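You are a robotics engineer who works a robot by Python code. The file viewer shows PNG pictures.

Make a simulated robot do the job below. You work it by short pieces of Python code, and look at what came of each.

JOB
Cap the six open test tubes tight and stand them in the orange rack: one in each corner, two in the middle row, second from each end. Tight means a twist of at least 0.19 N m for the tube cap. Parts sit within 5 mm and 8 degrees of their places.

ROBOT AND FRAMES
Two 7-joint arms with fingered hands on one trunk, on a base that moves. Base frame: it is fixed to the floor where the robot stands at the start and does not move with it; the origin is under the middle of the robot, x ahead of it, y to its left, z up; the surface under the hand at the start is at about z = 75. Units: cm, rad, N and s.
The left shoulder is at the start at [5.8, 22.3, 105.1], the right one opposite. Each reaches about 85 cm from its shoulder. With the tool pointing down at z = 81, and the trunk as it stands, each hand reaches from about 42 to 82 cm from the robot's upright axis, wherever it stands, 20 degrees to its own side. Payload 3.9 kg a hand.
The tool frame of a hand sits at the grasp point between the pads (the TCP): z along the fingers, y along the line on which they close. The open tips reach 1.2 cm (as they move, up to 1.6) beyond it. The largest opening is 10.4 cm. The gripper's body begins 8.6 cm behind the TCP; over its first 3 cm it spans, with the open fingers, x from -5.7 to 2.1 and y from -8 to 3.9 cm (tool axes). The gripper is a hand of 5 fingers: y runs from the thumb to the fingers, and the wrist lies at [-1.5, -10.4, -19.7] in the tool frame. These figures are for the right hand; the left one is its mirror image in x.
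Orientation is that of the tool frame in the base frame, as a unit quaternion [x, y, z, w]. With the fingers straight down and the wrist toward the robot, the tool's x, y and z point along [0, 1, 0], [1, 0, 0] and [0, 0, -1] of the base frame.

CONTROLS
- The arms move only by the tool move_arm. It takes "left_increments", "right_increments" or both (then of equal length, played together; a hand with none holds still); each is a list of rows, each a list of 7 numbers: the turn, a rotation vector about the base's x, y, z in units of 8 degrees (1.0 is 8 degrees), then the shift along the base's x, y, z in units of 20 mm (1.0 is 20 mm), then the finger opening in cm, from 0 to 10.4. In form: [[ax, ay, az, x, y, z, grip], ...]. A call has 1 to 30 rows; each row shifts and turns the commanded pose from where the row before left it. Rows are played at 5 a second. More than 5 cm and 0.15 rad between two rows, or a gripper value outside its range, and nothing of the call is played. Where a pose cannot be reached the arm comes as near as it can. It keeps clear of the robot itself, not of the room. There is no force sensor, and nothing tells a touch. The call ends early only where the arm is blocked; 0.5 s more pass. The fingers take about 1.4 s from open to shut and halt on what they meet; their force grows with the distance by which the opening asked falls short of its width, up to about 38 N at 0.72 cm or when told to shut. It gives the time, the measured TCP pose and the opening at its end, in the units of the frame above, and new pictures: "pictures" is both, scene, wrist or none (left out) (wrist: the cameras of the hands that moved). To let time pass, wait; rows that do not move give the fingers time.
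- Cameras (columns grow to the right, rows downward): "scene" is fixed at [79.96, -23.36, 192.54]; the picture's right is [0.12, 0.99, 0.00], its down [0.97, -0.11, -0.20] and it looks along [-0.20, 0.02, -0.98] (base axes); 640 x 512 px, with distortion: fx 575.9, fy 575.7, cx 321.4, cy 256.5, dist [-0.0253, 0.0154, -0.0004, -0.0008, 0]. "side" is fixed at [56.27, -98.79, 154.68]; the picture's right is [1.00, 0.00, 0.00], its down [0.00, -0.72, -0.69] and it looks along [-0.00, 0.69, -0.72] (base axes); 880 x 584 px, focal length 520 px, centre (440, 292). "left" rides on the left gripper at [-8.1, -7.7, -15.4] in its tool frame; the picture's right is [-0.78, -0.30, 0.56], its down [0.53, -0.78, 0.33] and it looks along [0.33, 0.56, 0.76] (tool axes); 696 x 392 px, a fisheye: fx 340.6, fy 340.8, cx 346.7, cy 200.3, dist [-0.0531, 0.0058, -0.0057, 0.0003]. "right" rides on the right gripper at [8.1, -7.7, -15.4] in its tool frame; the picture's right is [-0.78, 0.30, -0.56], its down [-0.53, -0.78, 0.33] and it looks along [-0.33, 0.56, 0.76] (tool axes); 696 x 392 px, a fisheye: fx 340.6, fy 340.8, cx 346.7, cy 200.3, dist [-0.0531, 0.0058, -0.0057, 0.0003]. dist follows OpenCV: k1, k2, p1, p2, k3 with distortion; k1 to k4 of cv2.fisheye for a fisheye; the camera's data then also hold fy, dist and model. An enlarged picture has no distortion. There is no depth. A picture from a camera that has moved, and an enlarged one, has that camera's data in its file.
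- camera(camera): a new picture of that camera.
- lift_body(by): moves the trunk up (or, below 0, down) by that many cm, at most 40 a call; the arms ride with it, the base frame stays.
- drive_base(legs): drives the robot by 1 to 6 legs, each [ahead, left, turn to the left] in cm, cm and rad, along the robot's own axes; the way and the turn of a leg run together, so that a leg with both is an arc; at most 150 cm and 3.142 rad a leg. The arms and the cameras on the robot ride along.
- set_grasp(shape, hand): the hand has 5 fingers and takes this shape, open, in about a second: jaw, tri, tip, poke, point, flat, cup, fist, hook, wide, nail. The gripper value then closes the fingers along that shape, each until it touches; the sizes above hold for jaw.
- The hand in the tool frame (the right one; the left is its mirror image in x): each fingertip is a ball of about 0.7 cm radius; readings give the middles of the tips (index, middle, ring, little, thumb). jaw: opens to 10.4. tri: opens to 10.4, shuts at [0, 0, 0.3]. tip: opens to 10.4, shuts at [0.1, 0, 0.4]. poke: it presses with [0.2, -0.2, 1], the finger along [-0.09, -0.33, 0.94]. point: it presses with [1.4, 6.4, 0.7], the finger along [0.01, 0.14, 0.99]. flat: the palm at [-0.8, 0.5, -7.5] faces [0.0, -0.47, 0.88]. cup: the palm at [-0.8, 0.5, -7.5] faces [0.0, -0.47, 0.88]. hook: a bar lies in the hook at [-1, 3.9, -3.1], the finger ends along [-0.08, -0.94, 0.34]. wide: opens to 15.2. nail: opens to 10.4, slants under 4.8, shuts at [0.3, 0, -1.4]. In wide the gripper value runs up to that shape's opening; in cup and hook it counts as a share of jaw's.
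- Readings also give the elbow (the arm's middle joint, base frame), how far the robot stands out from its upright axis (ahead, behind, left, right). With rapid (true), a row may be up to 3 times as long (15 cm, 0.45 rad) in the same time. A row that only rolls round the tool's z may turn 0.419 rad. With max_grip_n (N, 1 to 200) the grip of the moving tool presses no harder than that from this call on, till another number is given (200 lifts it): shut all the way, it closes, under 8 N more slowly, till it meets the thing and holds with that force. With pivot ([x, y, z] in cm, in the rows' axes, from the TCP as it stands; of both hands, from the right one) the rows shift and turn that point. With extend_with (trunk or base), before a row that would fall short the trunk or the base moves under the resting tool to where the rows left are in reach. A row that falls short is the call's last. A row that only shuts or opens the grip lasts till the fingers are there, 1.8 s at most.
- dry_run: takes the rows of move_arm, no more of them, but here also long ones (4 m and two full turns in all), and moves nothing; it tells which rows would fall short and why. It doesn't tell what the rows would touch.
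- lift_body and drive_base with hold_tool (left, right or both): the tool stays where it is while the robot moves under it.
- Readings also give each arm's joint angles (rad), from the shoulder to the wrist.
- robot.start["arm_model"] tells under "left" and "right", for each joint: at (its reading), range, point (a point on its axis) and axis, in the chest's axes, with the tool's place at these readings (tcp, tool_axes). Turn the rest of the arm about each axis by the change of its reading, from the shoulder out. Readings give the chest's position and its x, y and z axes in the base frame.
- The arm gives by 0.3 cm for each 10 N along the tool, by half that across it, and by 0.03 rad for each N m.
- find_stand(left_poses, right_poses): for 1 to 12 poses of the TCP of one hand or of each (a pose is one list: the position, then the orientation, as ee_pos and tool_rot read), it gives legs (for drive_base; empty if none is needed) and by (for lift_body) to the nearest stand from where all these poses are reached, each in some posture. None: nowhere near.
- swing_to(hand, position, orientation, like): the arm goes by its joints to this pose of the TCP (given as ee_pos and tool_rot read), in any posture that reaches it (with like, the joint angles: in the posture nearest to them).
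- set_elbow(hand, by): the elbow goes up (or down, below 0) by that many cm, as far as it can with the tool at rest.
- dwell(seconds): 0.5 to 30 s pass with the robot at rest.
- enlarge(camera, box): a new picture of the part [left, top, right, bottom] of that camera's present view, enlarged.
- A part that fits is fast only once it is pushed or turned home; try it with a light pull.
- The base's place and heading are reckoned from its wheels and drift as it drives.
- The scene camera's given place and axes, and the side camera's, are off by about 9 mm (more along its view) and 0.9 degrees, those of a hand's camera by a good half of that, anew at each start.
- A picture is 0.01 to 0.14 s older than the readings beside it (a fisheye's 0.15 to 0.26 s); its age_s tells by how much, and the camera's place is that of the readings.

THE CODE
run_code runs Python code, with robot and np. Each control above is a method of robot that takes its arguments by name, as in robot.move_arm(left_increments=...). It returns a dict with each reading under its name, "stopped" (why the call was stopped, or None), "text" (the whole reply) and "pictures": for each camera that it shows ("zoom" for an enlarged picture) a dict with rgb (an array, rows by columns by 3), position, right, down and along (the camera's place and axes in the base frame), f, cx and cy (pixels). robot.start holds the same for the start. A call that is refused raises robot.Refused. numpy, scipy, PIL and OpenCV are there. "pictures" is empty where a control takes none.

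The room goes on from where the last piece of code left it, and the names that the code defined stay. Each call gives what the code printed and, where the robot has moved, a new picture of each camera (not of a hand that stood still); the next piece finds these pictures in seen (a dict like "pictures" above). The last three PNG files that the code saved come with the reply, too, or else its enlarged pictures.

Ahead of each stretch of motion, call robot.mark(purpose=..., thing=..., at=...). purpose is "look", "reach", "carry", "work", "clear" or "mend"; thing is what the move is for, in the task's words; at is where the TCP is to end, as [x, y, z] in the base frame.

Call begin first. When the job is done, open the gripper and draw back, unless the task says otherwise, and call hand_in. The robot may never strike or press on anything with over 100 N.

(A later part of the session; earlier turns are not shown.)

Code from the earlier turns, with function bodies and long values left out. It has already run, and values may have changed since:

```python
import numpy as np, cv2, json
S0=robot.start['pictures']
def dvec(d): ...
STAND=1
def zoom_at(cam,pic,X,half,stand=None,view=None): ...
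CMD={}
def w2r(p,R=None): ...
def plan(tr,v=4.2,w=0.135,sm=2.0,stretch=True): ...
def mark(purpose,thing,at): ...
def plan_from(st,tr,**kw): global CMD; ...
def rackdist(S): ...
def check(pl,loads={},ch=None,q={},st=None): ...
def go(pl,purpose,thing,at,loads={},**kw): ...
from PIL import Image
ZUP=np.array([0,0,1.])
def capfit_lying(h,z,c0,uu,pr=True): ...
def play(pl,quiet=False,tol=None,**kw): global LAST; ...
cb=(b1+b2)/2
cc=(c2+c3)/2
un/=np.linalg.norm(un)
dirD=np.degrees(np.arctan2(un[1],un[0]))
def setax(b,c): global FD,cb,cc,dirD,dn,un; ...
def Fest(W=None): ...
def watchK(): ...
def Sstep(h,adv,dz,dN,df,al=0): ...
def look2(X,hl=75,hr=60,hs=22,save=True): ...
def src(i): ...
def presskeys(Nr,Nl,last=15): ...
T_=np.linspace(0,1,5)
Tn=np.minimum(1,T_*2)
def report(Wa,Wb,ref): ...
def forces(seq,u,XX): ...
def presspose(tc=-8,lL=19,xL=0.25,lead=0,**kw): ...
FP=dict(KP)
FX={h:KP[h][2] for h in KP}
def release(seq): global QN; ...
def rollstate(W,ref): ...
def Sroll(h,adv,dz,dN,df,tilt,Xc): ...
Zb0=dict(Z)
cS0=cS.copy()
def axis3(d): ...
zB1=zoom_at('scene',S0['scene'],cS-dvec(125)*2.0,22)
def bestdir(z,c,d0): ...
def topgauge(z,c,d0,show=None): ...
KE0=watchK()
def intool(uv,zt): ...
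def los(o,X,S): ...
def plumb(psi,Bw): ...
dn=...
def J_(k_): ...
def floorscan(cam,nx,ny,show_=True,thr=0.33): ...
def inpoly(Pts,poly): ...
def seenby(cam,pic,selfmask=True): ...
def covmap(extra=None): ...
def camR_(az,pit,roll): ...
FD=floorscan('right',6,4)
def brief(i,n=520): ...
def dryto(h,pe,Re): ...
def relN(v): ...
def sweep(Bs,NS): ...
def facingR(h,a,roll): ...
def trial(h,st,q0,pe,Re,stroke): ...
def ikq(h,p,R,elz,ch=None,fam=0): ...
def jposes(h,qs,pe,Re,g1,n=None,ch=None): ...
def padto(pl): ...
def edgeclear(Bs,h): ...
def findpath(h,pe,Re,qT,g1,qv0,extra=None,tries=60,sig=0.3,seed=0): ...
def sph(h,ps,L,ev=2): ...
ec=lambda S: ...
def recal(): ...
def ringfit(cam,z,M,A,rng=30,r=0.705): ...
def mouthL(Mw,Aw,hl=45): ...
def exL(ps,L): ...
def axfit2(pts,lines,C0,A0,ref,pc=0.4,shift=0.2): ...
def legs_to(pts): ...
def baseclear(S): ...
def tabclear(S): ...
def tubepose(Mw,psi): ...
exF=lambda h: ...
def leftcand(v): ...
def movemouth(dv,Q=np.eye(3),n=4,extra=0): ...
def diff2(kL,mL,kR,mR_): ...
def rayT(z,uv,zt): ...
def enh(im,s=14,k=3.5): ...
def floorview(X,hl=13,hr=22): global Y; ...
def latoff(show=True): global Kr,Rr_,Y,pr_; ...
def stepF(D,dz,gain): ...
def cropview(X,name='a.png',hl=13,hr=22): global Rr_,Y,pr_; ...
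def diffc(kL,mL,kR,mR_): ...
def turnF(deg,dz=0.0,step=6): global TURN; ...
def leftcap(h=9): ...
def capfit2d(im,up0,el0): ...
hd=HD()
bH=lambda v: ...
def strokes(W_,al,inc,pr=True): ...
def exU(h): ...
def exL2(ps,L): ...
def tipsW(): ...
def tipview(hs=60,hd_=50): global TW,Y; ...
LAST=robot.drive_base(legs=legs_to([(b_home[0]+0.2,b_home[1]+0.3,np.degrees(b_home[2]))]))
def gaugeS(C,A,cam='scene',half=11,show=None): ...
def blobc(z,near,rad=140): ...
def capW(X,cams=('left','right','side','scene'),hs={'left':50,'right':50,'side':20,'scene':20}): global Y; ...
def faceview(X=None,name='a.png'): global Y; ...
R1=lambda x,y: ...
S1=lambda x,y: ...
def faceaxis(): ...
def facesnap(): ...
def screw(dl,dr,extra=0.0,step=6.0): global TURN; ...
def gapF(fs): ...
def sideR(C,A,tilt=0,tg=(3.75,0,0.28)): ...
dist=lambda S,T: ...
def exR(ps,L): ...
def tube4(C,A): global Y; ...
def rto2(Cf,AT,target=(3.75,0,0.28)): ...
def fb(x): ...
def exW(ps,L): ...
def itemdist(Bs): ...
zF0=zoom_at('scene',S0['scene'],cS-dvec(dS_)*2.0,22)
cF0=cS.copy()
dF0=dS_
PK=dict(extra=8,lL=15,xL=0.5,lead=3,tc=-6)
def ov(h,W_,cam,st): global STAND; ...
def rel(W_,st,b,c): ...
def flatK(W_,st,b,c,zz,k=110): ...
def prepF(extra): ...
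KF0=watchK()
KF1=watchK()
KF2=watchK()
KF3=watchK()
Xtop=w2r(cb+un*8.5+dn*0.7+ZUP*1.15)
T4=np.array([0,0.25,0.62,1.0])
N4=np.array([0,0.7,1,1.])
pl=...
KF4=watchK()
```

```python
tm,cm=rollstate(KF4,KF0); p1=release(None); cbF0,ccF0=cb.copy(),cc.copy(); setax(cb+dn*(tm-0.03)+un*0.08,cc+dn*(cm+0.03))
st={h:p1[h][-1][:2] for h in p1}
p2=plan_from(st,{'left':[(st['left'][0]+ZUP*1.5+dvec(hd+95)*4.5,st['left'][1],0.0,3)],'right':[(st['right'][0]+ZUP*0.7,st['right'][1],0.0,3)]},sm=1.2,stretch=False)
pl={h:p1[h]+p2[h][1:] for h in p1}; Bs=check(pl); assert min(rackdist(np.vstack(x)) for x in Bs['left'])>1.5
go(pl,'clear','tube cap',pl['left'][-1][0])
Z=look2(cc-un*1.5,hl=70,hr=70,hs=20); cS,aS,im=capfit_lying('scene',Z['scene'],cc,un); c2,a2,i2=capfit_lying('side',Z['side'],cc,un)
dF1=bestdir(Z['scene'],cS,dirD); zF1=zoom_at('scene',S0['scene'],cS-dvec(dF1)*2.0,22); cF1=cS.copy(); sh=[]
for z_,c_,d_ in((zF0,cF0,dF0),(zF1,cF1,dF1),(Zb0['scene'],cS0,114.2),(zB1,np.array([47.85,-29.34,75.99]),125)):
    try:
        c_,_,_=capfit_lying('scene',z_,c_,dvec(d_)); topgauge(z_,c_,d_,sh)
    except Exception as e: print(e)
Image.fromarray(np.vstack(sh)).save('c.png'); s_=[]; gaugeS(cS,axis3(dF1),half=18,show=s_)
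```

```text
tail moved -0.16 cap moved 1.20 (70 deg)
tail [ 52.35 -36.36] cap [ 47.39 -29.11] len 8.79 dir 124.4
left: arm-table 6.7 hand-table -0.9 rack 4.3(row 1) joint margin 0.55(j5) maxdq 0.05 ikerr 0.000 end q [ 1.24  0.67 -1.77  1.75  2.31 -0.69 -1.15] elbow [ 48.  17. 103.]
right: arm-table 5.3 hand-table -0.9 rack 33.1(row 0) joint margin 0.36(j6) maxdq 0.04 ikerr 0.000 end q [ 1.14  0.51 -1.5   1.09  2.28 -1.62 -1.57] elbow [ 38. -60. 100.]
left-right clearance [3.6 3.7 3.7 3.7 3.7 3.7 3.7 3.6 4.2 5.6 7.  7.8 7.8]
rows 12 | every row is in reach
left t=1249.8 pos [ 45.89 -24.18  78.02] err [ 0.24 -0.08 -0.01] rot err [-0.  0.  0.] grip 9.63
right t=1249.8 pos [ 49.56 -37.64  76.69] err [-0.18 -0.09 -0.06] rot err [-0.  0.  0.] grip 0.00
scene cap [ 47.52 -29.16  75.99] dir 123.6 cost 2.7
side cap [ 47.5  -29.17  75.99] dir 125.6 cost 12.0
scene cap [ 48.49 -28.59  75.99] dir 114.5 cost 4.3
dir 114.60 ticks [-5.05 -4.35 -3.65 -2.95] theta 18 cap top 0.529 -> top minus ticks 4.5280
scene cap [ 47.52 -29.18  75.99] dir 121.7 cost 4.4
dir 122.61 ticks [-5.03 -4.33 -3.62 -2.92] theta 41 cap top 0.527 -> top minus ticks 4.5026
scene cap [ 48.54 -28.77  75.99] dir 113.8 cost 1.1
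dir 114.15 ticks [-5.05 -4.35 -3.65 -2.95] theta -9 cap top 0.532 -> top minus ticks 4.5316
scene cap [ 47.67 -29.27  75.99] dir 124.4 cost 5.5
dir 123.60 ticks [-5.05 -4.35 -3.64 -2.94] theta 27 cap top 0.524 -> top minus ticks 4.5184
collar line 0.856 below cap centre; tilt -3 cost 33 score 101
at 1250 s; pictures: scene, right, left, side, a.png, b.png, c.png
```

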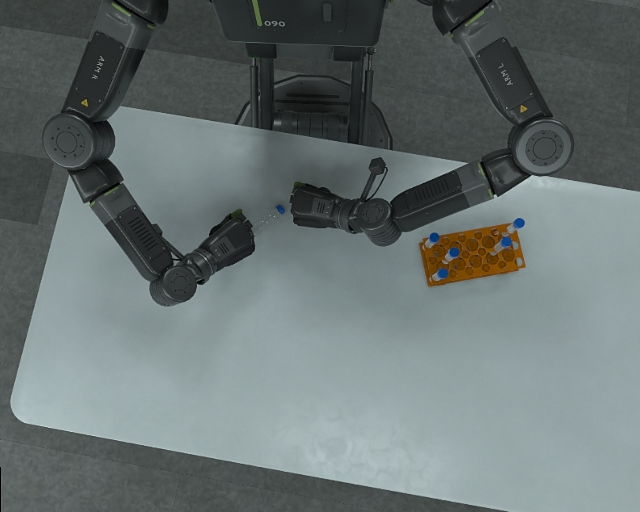

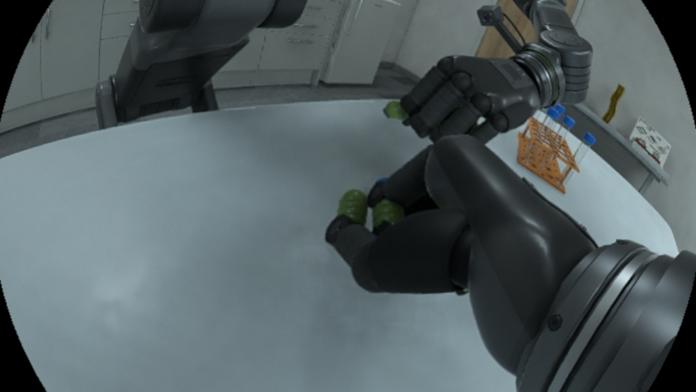

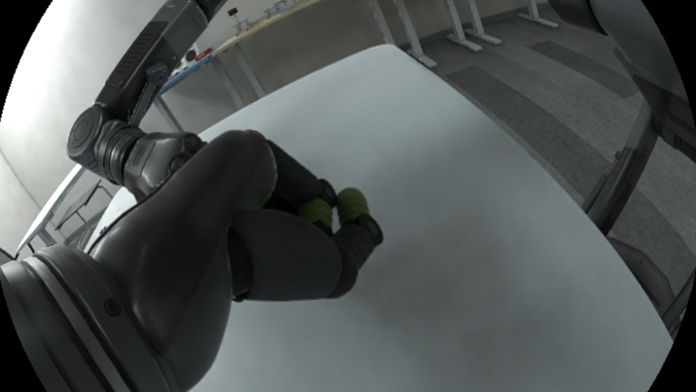

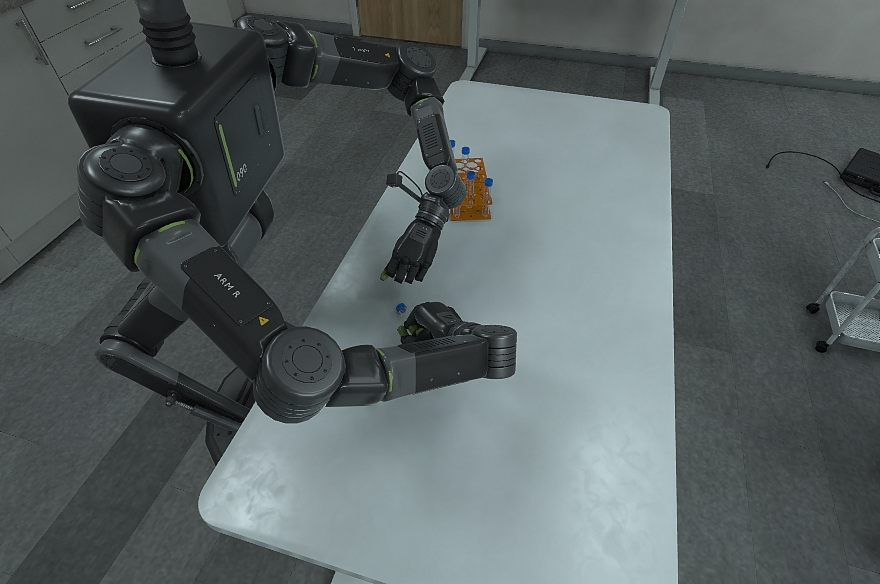

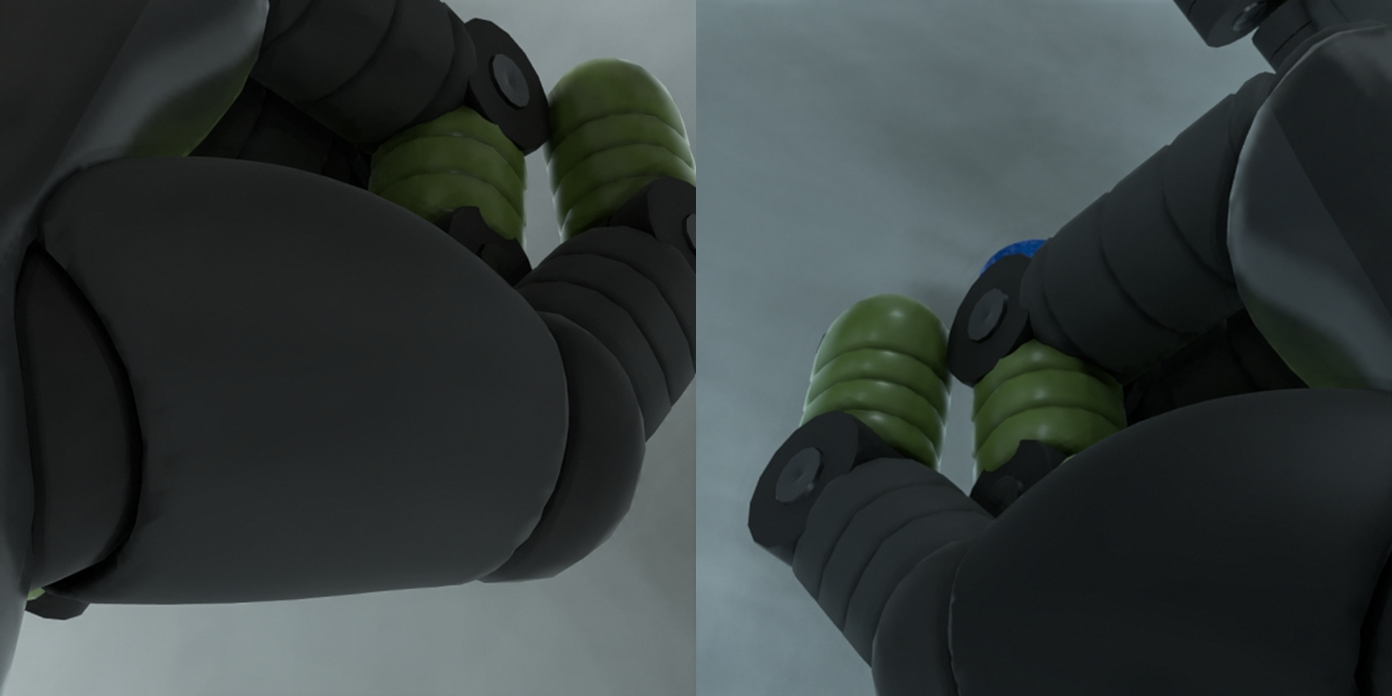

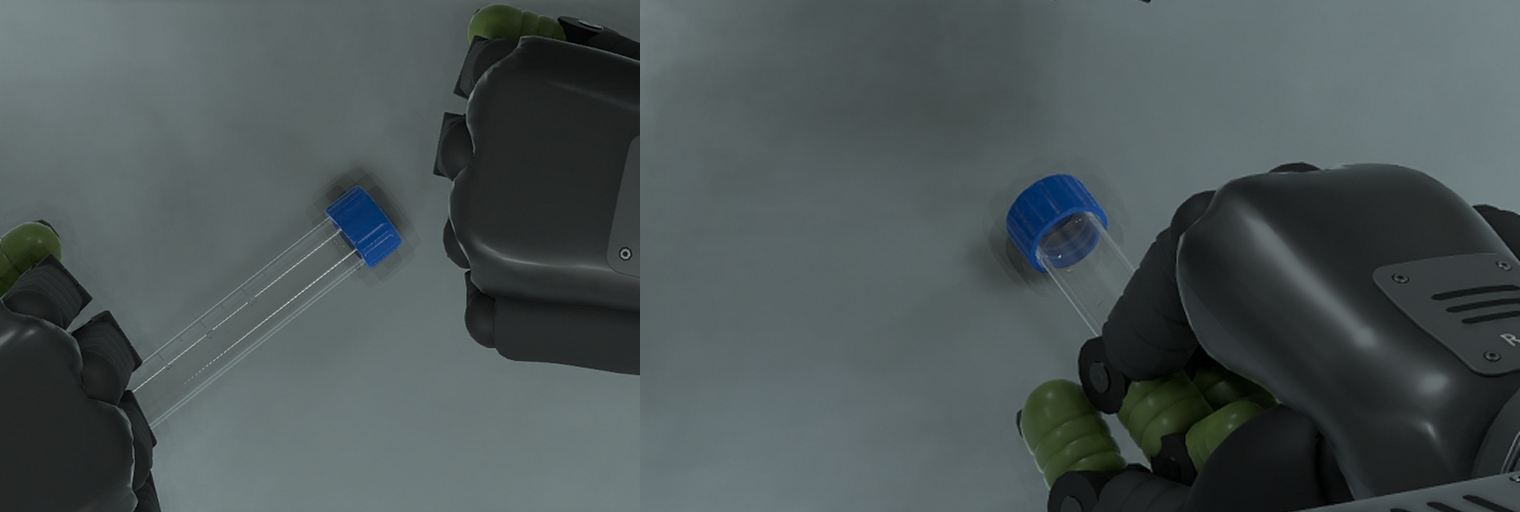

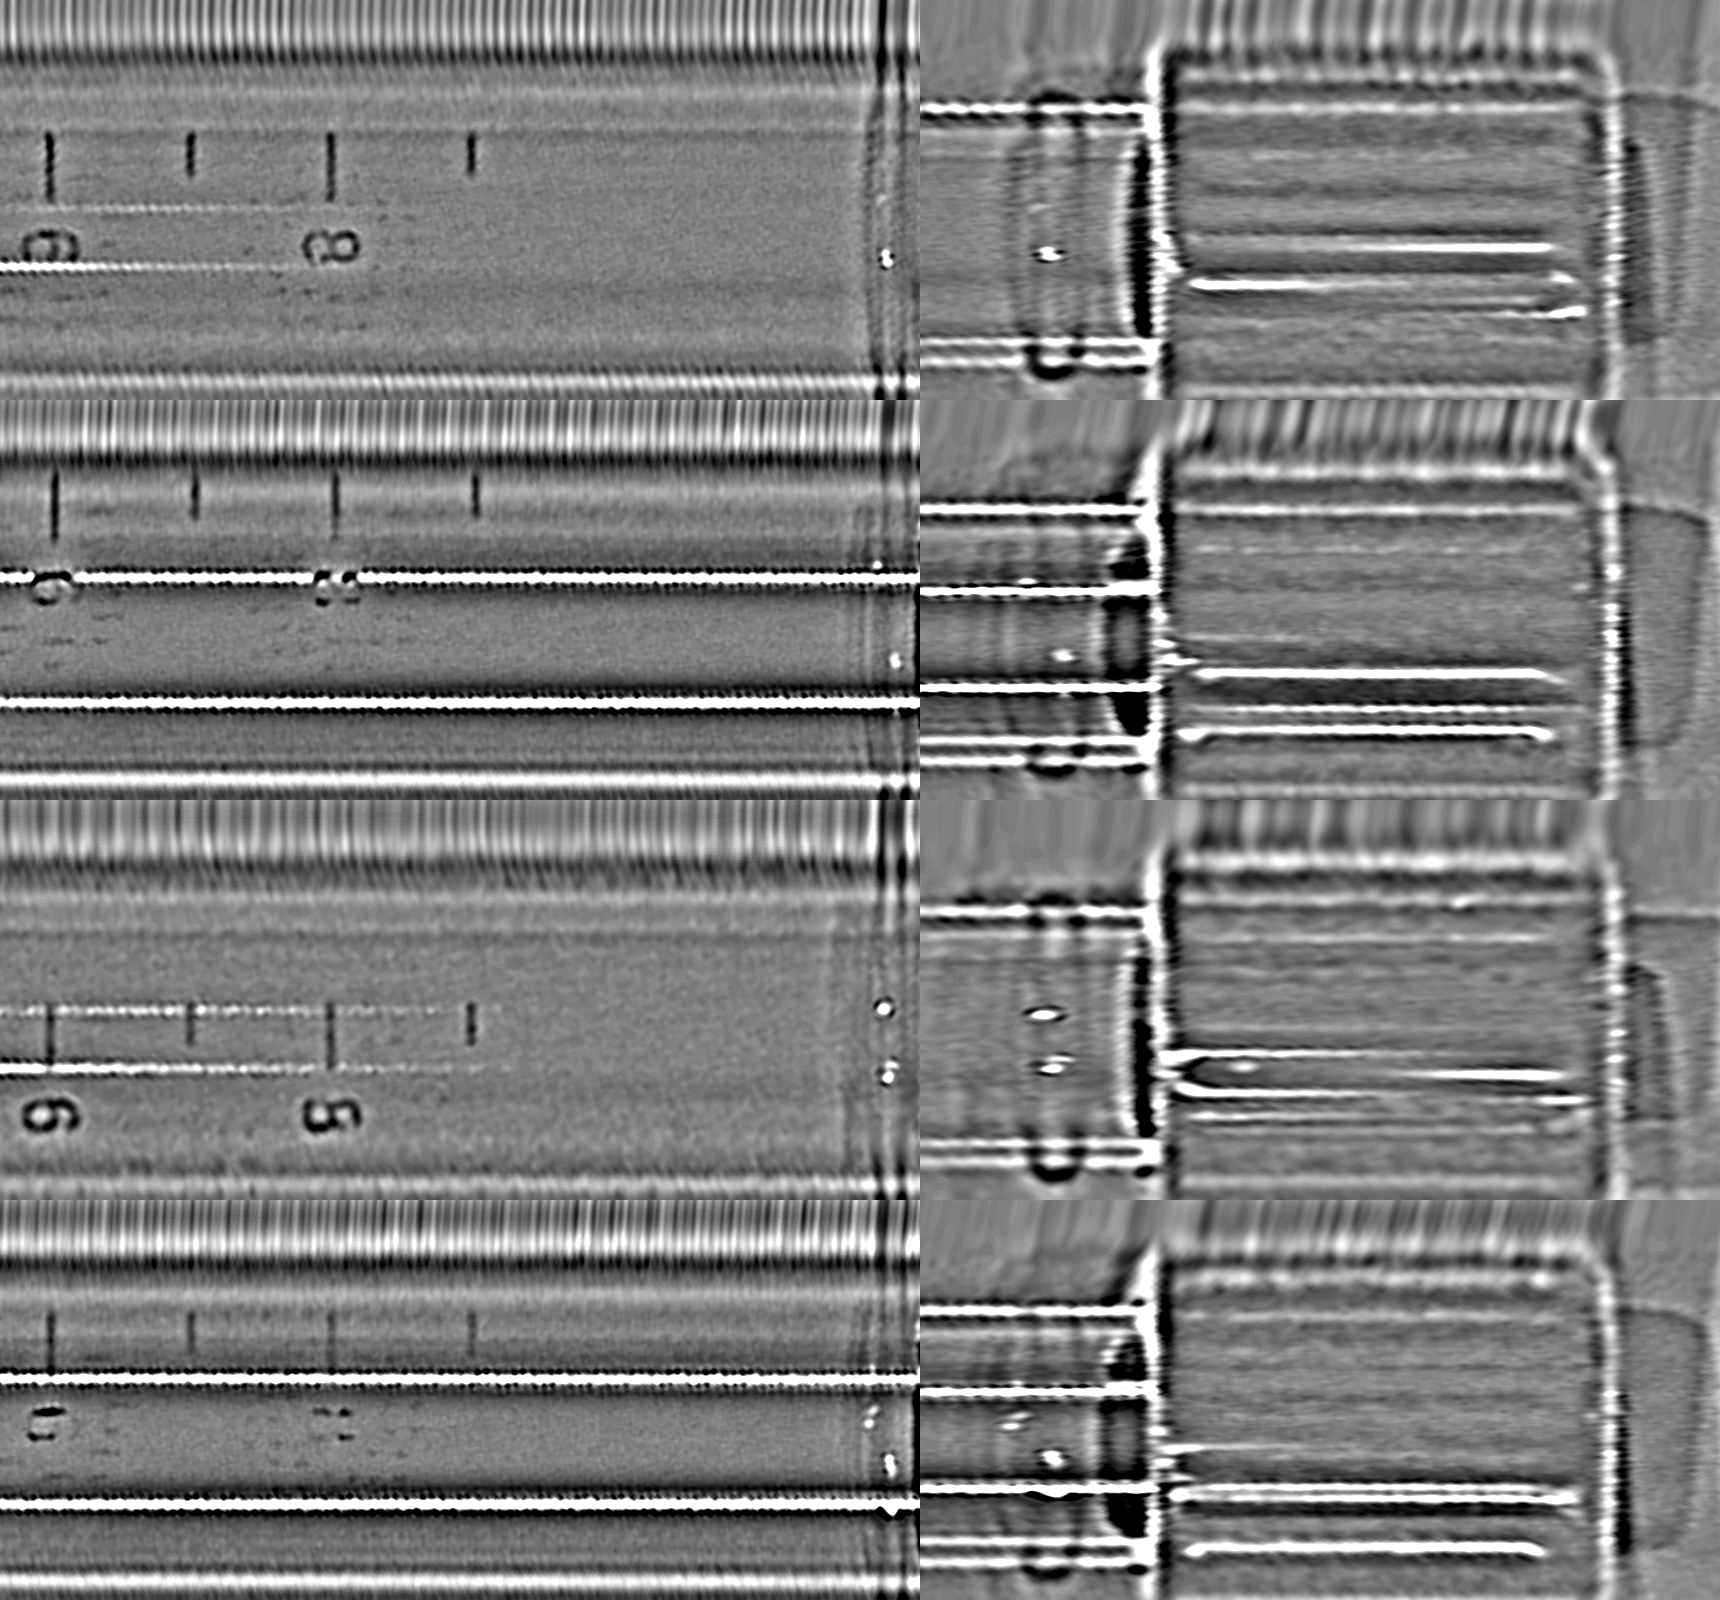

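```python
print(dF1); dd_=(dF1+122.6)/2; setax(cS-dvec(dd_)*8.76,cS); KP=presspose(**PK); sh_=un*0.12+dn*0.10; SHF={'right':-dn*0.36,'left':-dn*0.40+un*0.2}
hl_=KP['left'][0]+sh_+SHF['left']; hr_=KP['right'][0]+SHF['right']
pl=plan({'left':[(hl_+ZUP*2.2+un*1.0,KP['left'][1],0.0,4),(hl_+ZUP*0.9,KP['left'][1],0.0,2)],'right':[(hr_+ZUP*1.1,KP['right'][1],0.0,6)]},sm=1.5); Bs=check(pl); assert min(rackdist(np.vstack(x)) for x in Bs['left'])>1.5
go(pl,'reach','tube cap',hl_+ZUP*0.9)
KG0=watchK(); prepF(SHF)
Image.fromarray(np.vstack([flatK(KF0,STAND,cbF0[:2],ccF0[:2],75.9),flatK(KE0,2,(52.79,-36.68),(47.85,-29.34),75.9),flatK(KG0,STAND,cb[:2],cc[:2],75.9)])).save('a.png')
Image.fromarray(np.hstack([ov('left',KF0,'side',STAND),ov('left',KE0,'side',2),ov('left',KG0,'side',STAND)])).save('b.png')
```

```text
122.5646499381436
tail [ 52.23 -36.54] cap [ 47.52 -29.16] len 8.76 dir 122.6
left: arm-table 8.3 hand-table 2.1 rack 4.0(row 8) joint margin 0.53(j5) maxdq 0.04 ikerr 0.000 end q [ 1.12  0.6  -1.73  1.69  2.33 -0.54 -1.13] elbow [ 48.  15. 100.]
right: arm-table 8.4 hand-table 2.0 rack 32.8(row 8) joint margin 0.31(j6) maxdq 0.02 ikerr 0.000 end q [ 1.16  0.43 -1.55  1.    2.25 -1.7  -1.66] elbow [ 40. -58. 100.]
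left-right clearance [7.8 7.6 7.  6.4 5.8 5.3 4.8 4.4 4.3]
rows 8 | every row is in reach
left t=1252.6 pos [ 45.95 -28.32  75.39] err [ 0.07 -0.05 -0.03] rot err [-0. -0.  0.] grip 9.63
right t=1252.6 pos [ 50.01 -37.97  75.1 ] err [ 0.08 -0.09 -0.11] rot err [ 0.01  0.   -0.  ] grip 0.00
{'left': array([-0.11, -0.05,  0.03]), 'right': array([-0.05,  0.1 ,  0.17])} {'left': array([-0.,  0., -0.]), 'right': array([-0.  , -0.  ,  0.01])}
at 1253 s; pictures: scene, right, left, side, a.png, b.png
```

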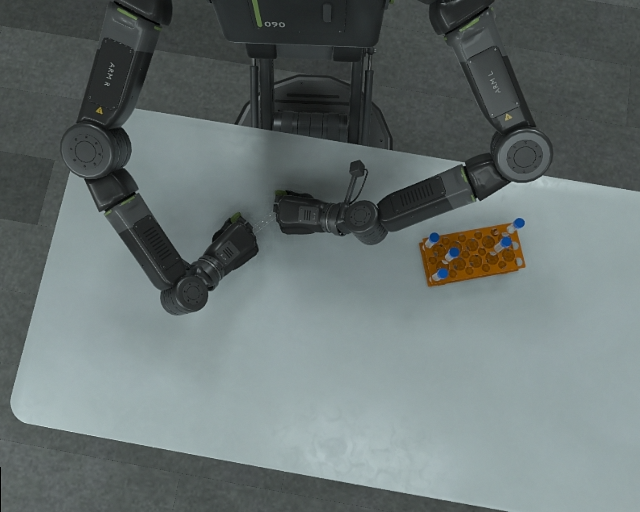

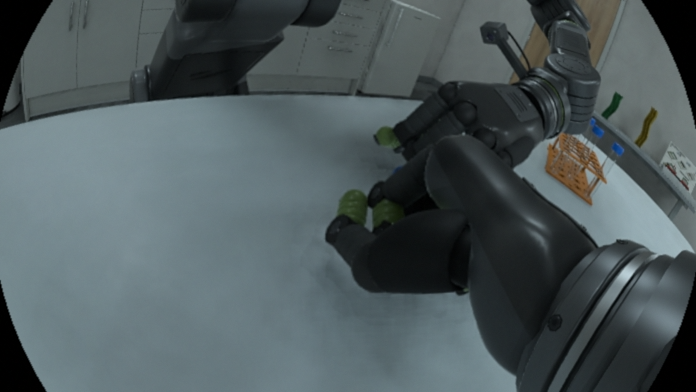

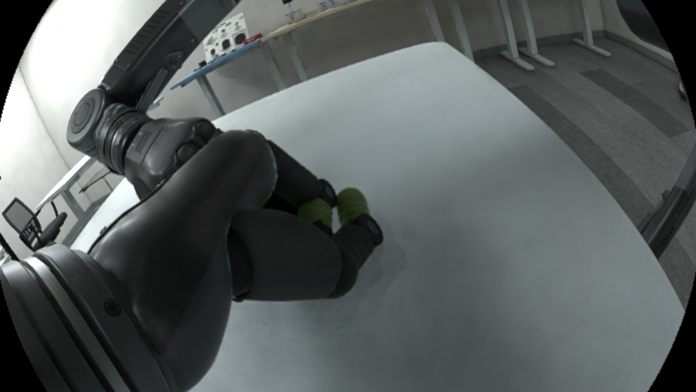

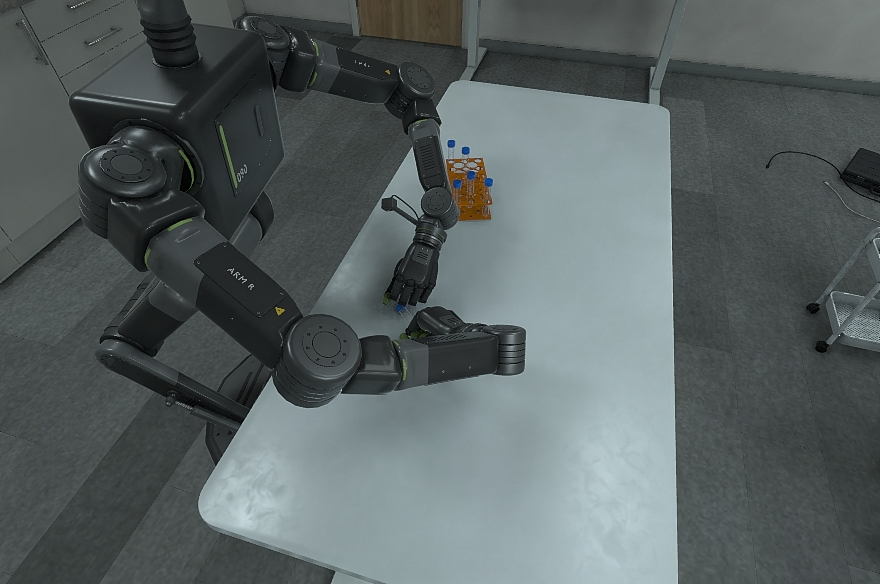

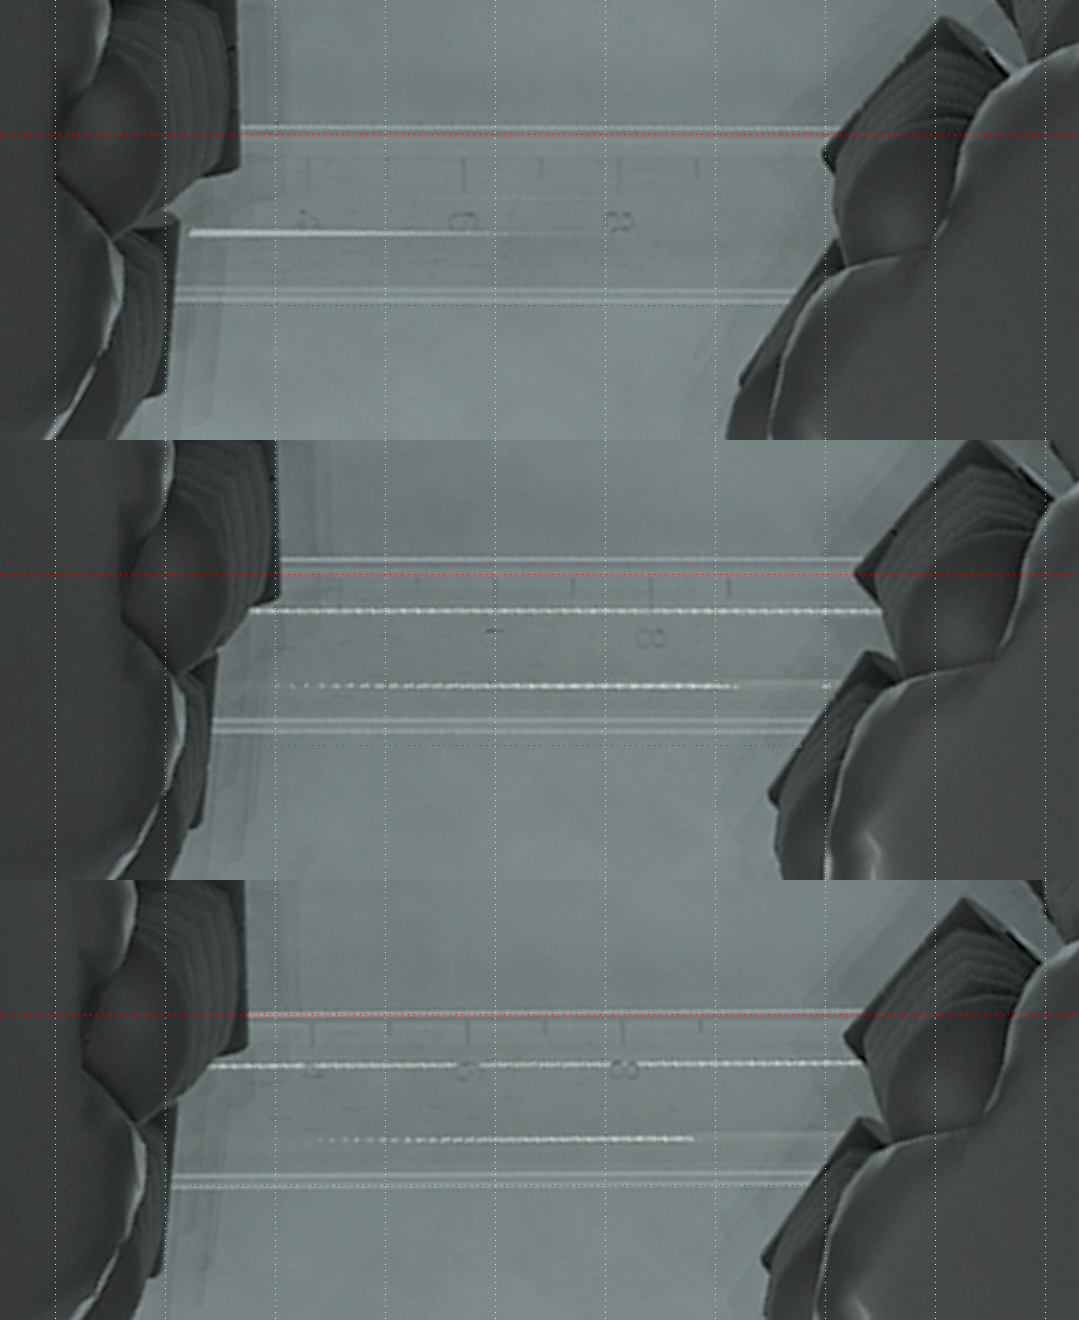

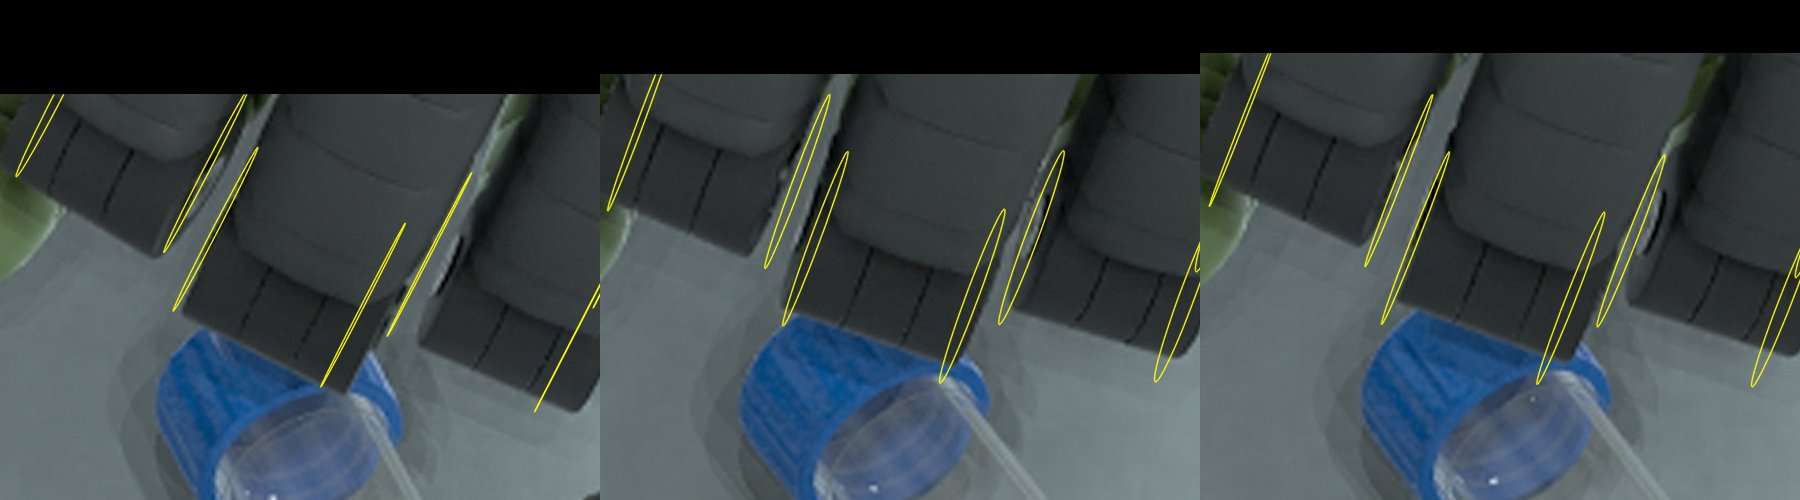

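```python
FD['left']=dvec(dirD+90+2); pl=presskeys(38,35)
assert all(abs((pl[h][-1][0]-CMD[h][0])[2]-(KF1['cmd'][h][0]-KF0['cmd'][h][0])[2])<0.25 for h in pl)
go(pl,'work','tube cap',FP['left'][0]); print(LAST['stopped'])
KG1=watchK(); report(KG0,KG1,KG0); forces([KG0,KG1],un,FX); B1=np.array(Image.open('b.png')); assert LAST['stopped'] is None
tm,cm=rollstate(KG1,KG0); x=Fest(); assert abs(tm)<0.25 and 0<cm<0.55 and x[0]<46 and x[3]<45
FD['left']=dvec(dirD+90+3.5)
pl={'left':[Sstep('left',0.62*t,0.0*t,0*n,6*t) for t,n in zip(T_,Tn)],'right':[Sstep('right',0.03*t,0.1*n,2.1*n,1.5*t) for t,n in zip(T_,Tn)]}
mark('work','tube cap',FP['left'][0]); play(pl); print(LAST['stopped'])
KG2=watchK(); report(KG1,KG2,KG0); forces([KG0,KG1,KG2],un,FX); Image.fromarray(np.vstack([B1,np.array(Image.open('b.png'))])).save('b.png')
```

```text
rows 10 | every row is in reach
left t=1255.0 pos [ 45.82 -28.68  74.48] err [ 1.01 -0.02  1.76] rot err [-0.03 -0.03  0.02] grip 9.63
right t=1255.0 pos [ 49.79 -37.91  74.05] err [ 0.05 -0.02  1.57] rot err [ 0.04 -0.04  0.01] grip 0.00
None
right tcp [-0.16  0.08 -1.05] corr [0.06 0.02 0.  ] contact fwd -0.10 ax 0.19 up -1.02 | d(err) [0.03 0.08 1.68] along FD 0.07
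left tcp [-0.31 -0.43 -0.91] corr [-0.18 -0.07  0.  ] contact fwd 0.51 ax -0.20 up -0.91 | d(err) [ 0.76 -0.05  1.79] along FD -0.60
right N 44 push 15 axial 4 | give [-0.    0.07  1.74] [ 40. -39.   9.] resid [ 0.2 -0.2  0.3 -0.2  0.5  0.4] | real-plan [-0.14 -0.03 -0.06] [ 6. -7.  5.]
left N 38 push 12 axial 2 | give [ 0.9  -0.07  1.79] [-28. -26.  15.] resid [ 0.   0.4  0.4  0.8  0.2 -0.2] | real-plan [-0.06 -0.41 -0.04] [-1. -4. -3.]
tail N 42 push 14.6 ax 2 | cap N 35 push 11.7 ax -3 | twist 0.224 chi2 5.5
tail moved 0.01 cap moved 0.20 (12 deg)
along tube 8.20 along link 0.57 dist 1.94 slope -7.2
right give along push -0.07 axial 0.05 up 1.68 -> N 41.3 push 13.4 ax 4.2 | per N [-0.01  0.05] per push [ 0.04 -0.01] resid [-0.  -0.   0.1  0.1  0.8  0.1]
left give along push 0.62 axial -0.45 up 1.79 -> N 37.8 push 9.9 ax 3.3 | per N [0.   0.05] per push [0.05 0.  ] resid [ 0.1  0.2  0.1  0.6  0.1 -0.6]
tail moved 0.01 cap moved 0.20 (12 deg)
tail N 42 push 14.6 ax 2 | cap N 35 push 11.7 ax -3 | twist 0.224 chi2 5.5
left t=1256.4 pos [ 45.27 -28.87  74.5 ] err [0.96 0.15 1.78] rot err [-0.03 -0.03  0.02] grip 9.63
right t=1256.4 pos [ 49.74 -38.    74.02] err [-0.02 -0.13  1.64] rot err [ 0.04 -0.04  0.01] grip 0.00
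None
right tcp [-0.1  -0.11 -0.01] corr [-0.05 -0.02  0.02] contact fwd -0.15 ax -0.03 up -0.00 | d(err) [-0.12 -0.13  0.09] along FD -0.17
left tcp [-0.45 -0.22  0.01] corr [ 0.1  -0.03 -0.01] contact fwd 0.51 ax 0.05 up 0.02 | d(err) [0.05 0.15 0.01] along FD -0.13
right N 46 push 19 axial 3 | give [-0.08 -0.03  1.81] [ 41. -45.  10.] resid [ 0.1 -0.2  0.3  0.3  1.1  0.4] | real-plan [-0.19 -0.12 -0.09] [  6. -11.   5.]
left N 38 push 13 axial 6 | give [0.85 0.1  1.81] [-27. -27.  16.] resid [ 0.   0.1 -0.2  0.6 -0.9  0.2] | real-plan [-0.61 -0.6  -0.02] [  2.  -5. -10.]
tail N 44 push 17.5 ax 1 | cap N 35 push 13.8 ax 1 | twist 0.266 chi2 5.3
tail moved 0.17 cap moved 0.49 (28 deg)
along tube 8.62 along link 0.15 dist 1.92 slope -6.8
right give along push 0.10 axial 0.01 up 1.76 -> N 44.6 push 18.9 ax 3.7 | per N [-0.01  0.05] per push [ 0.04 -0.01] resid [ 0.  -0.   0.1  0.5  1.2  0.2]
left give along push 0.74 axial -0.35 up 1.81 -> N 38.8 push 12.5 ax 7.0 | per N [0.   0.05] per push [0.05 0.  ] resid [ 0.   0.  -0.1  0.4 -0.9  0. ]
at 1256 s; pictures: scene, right, left, side, a.png, b.png
```

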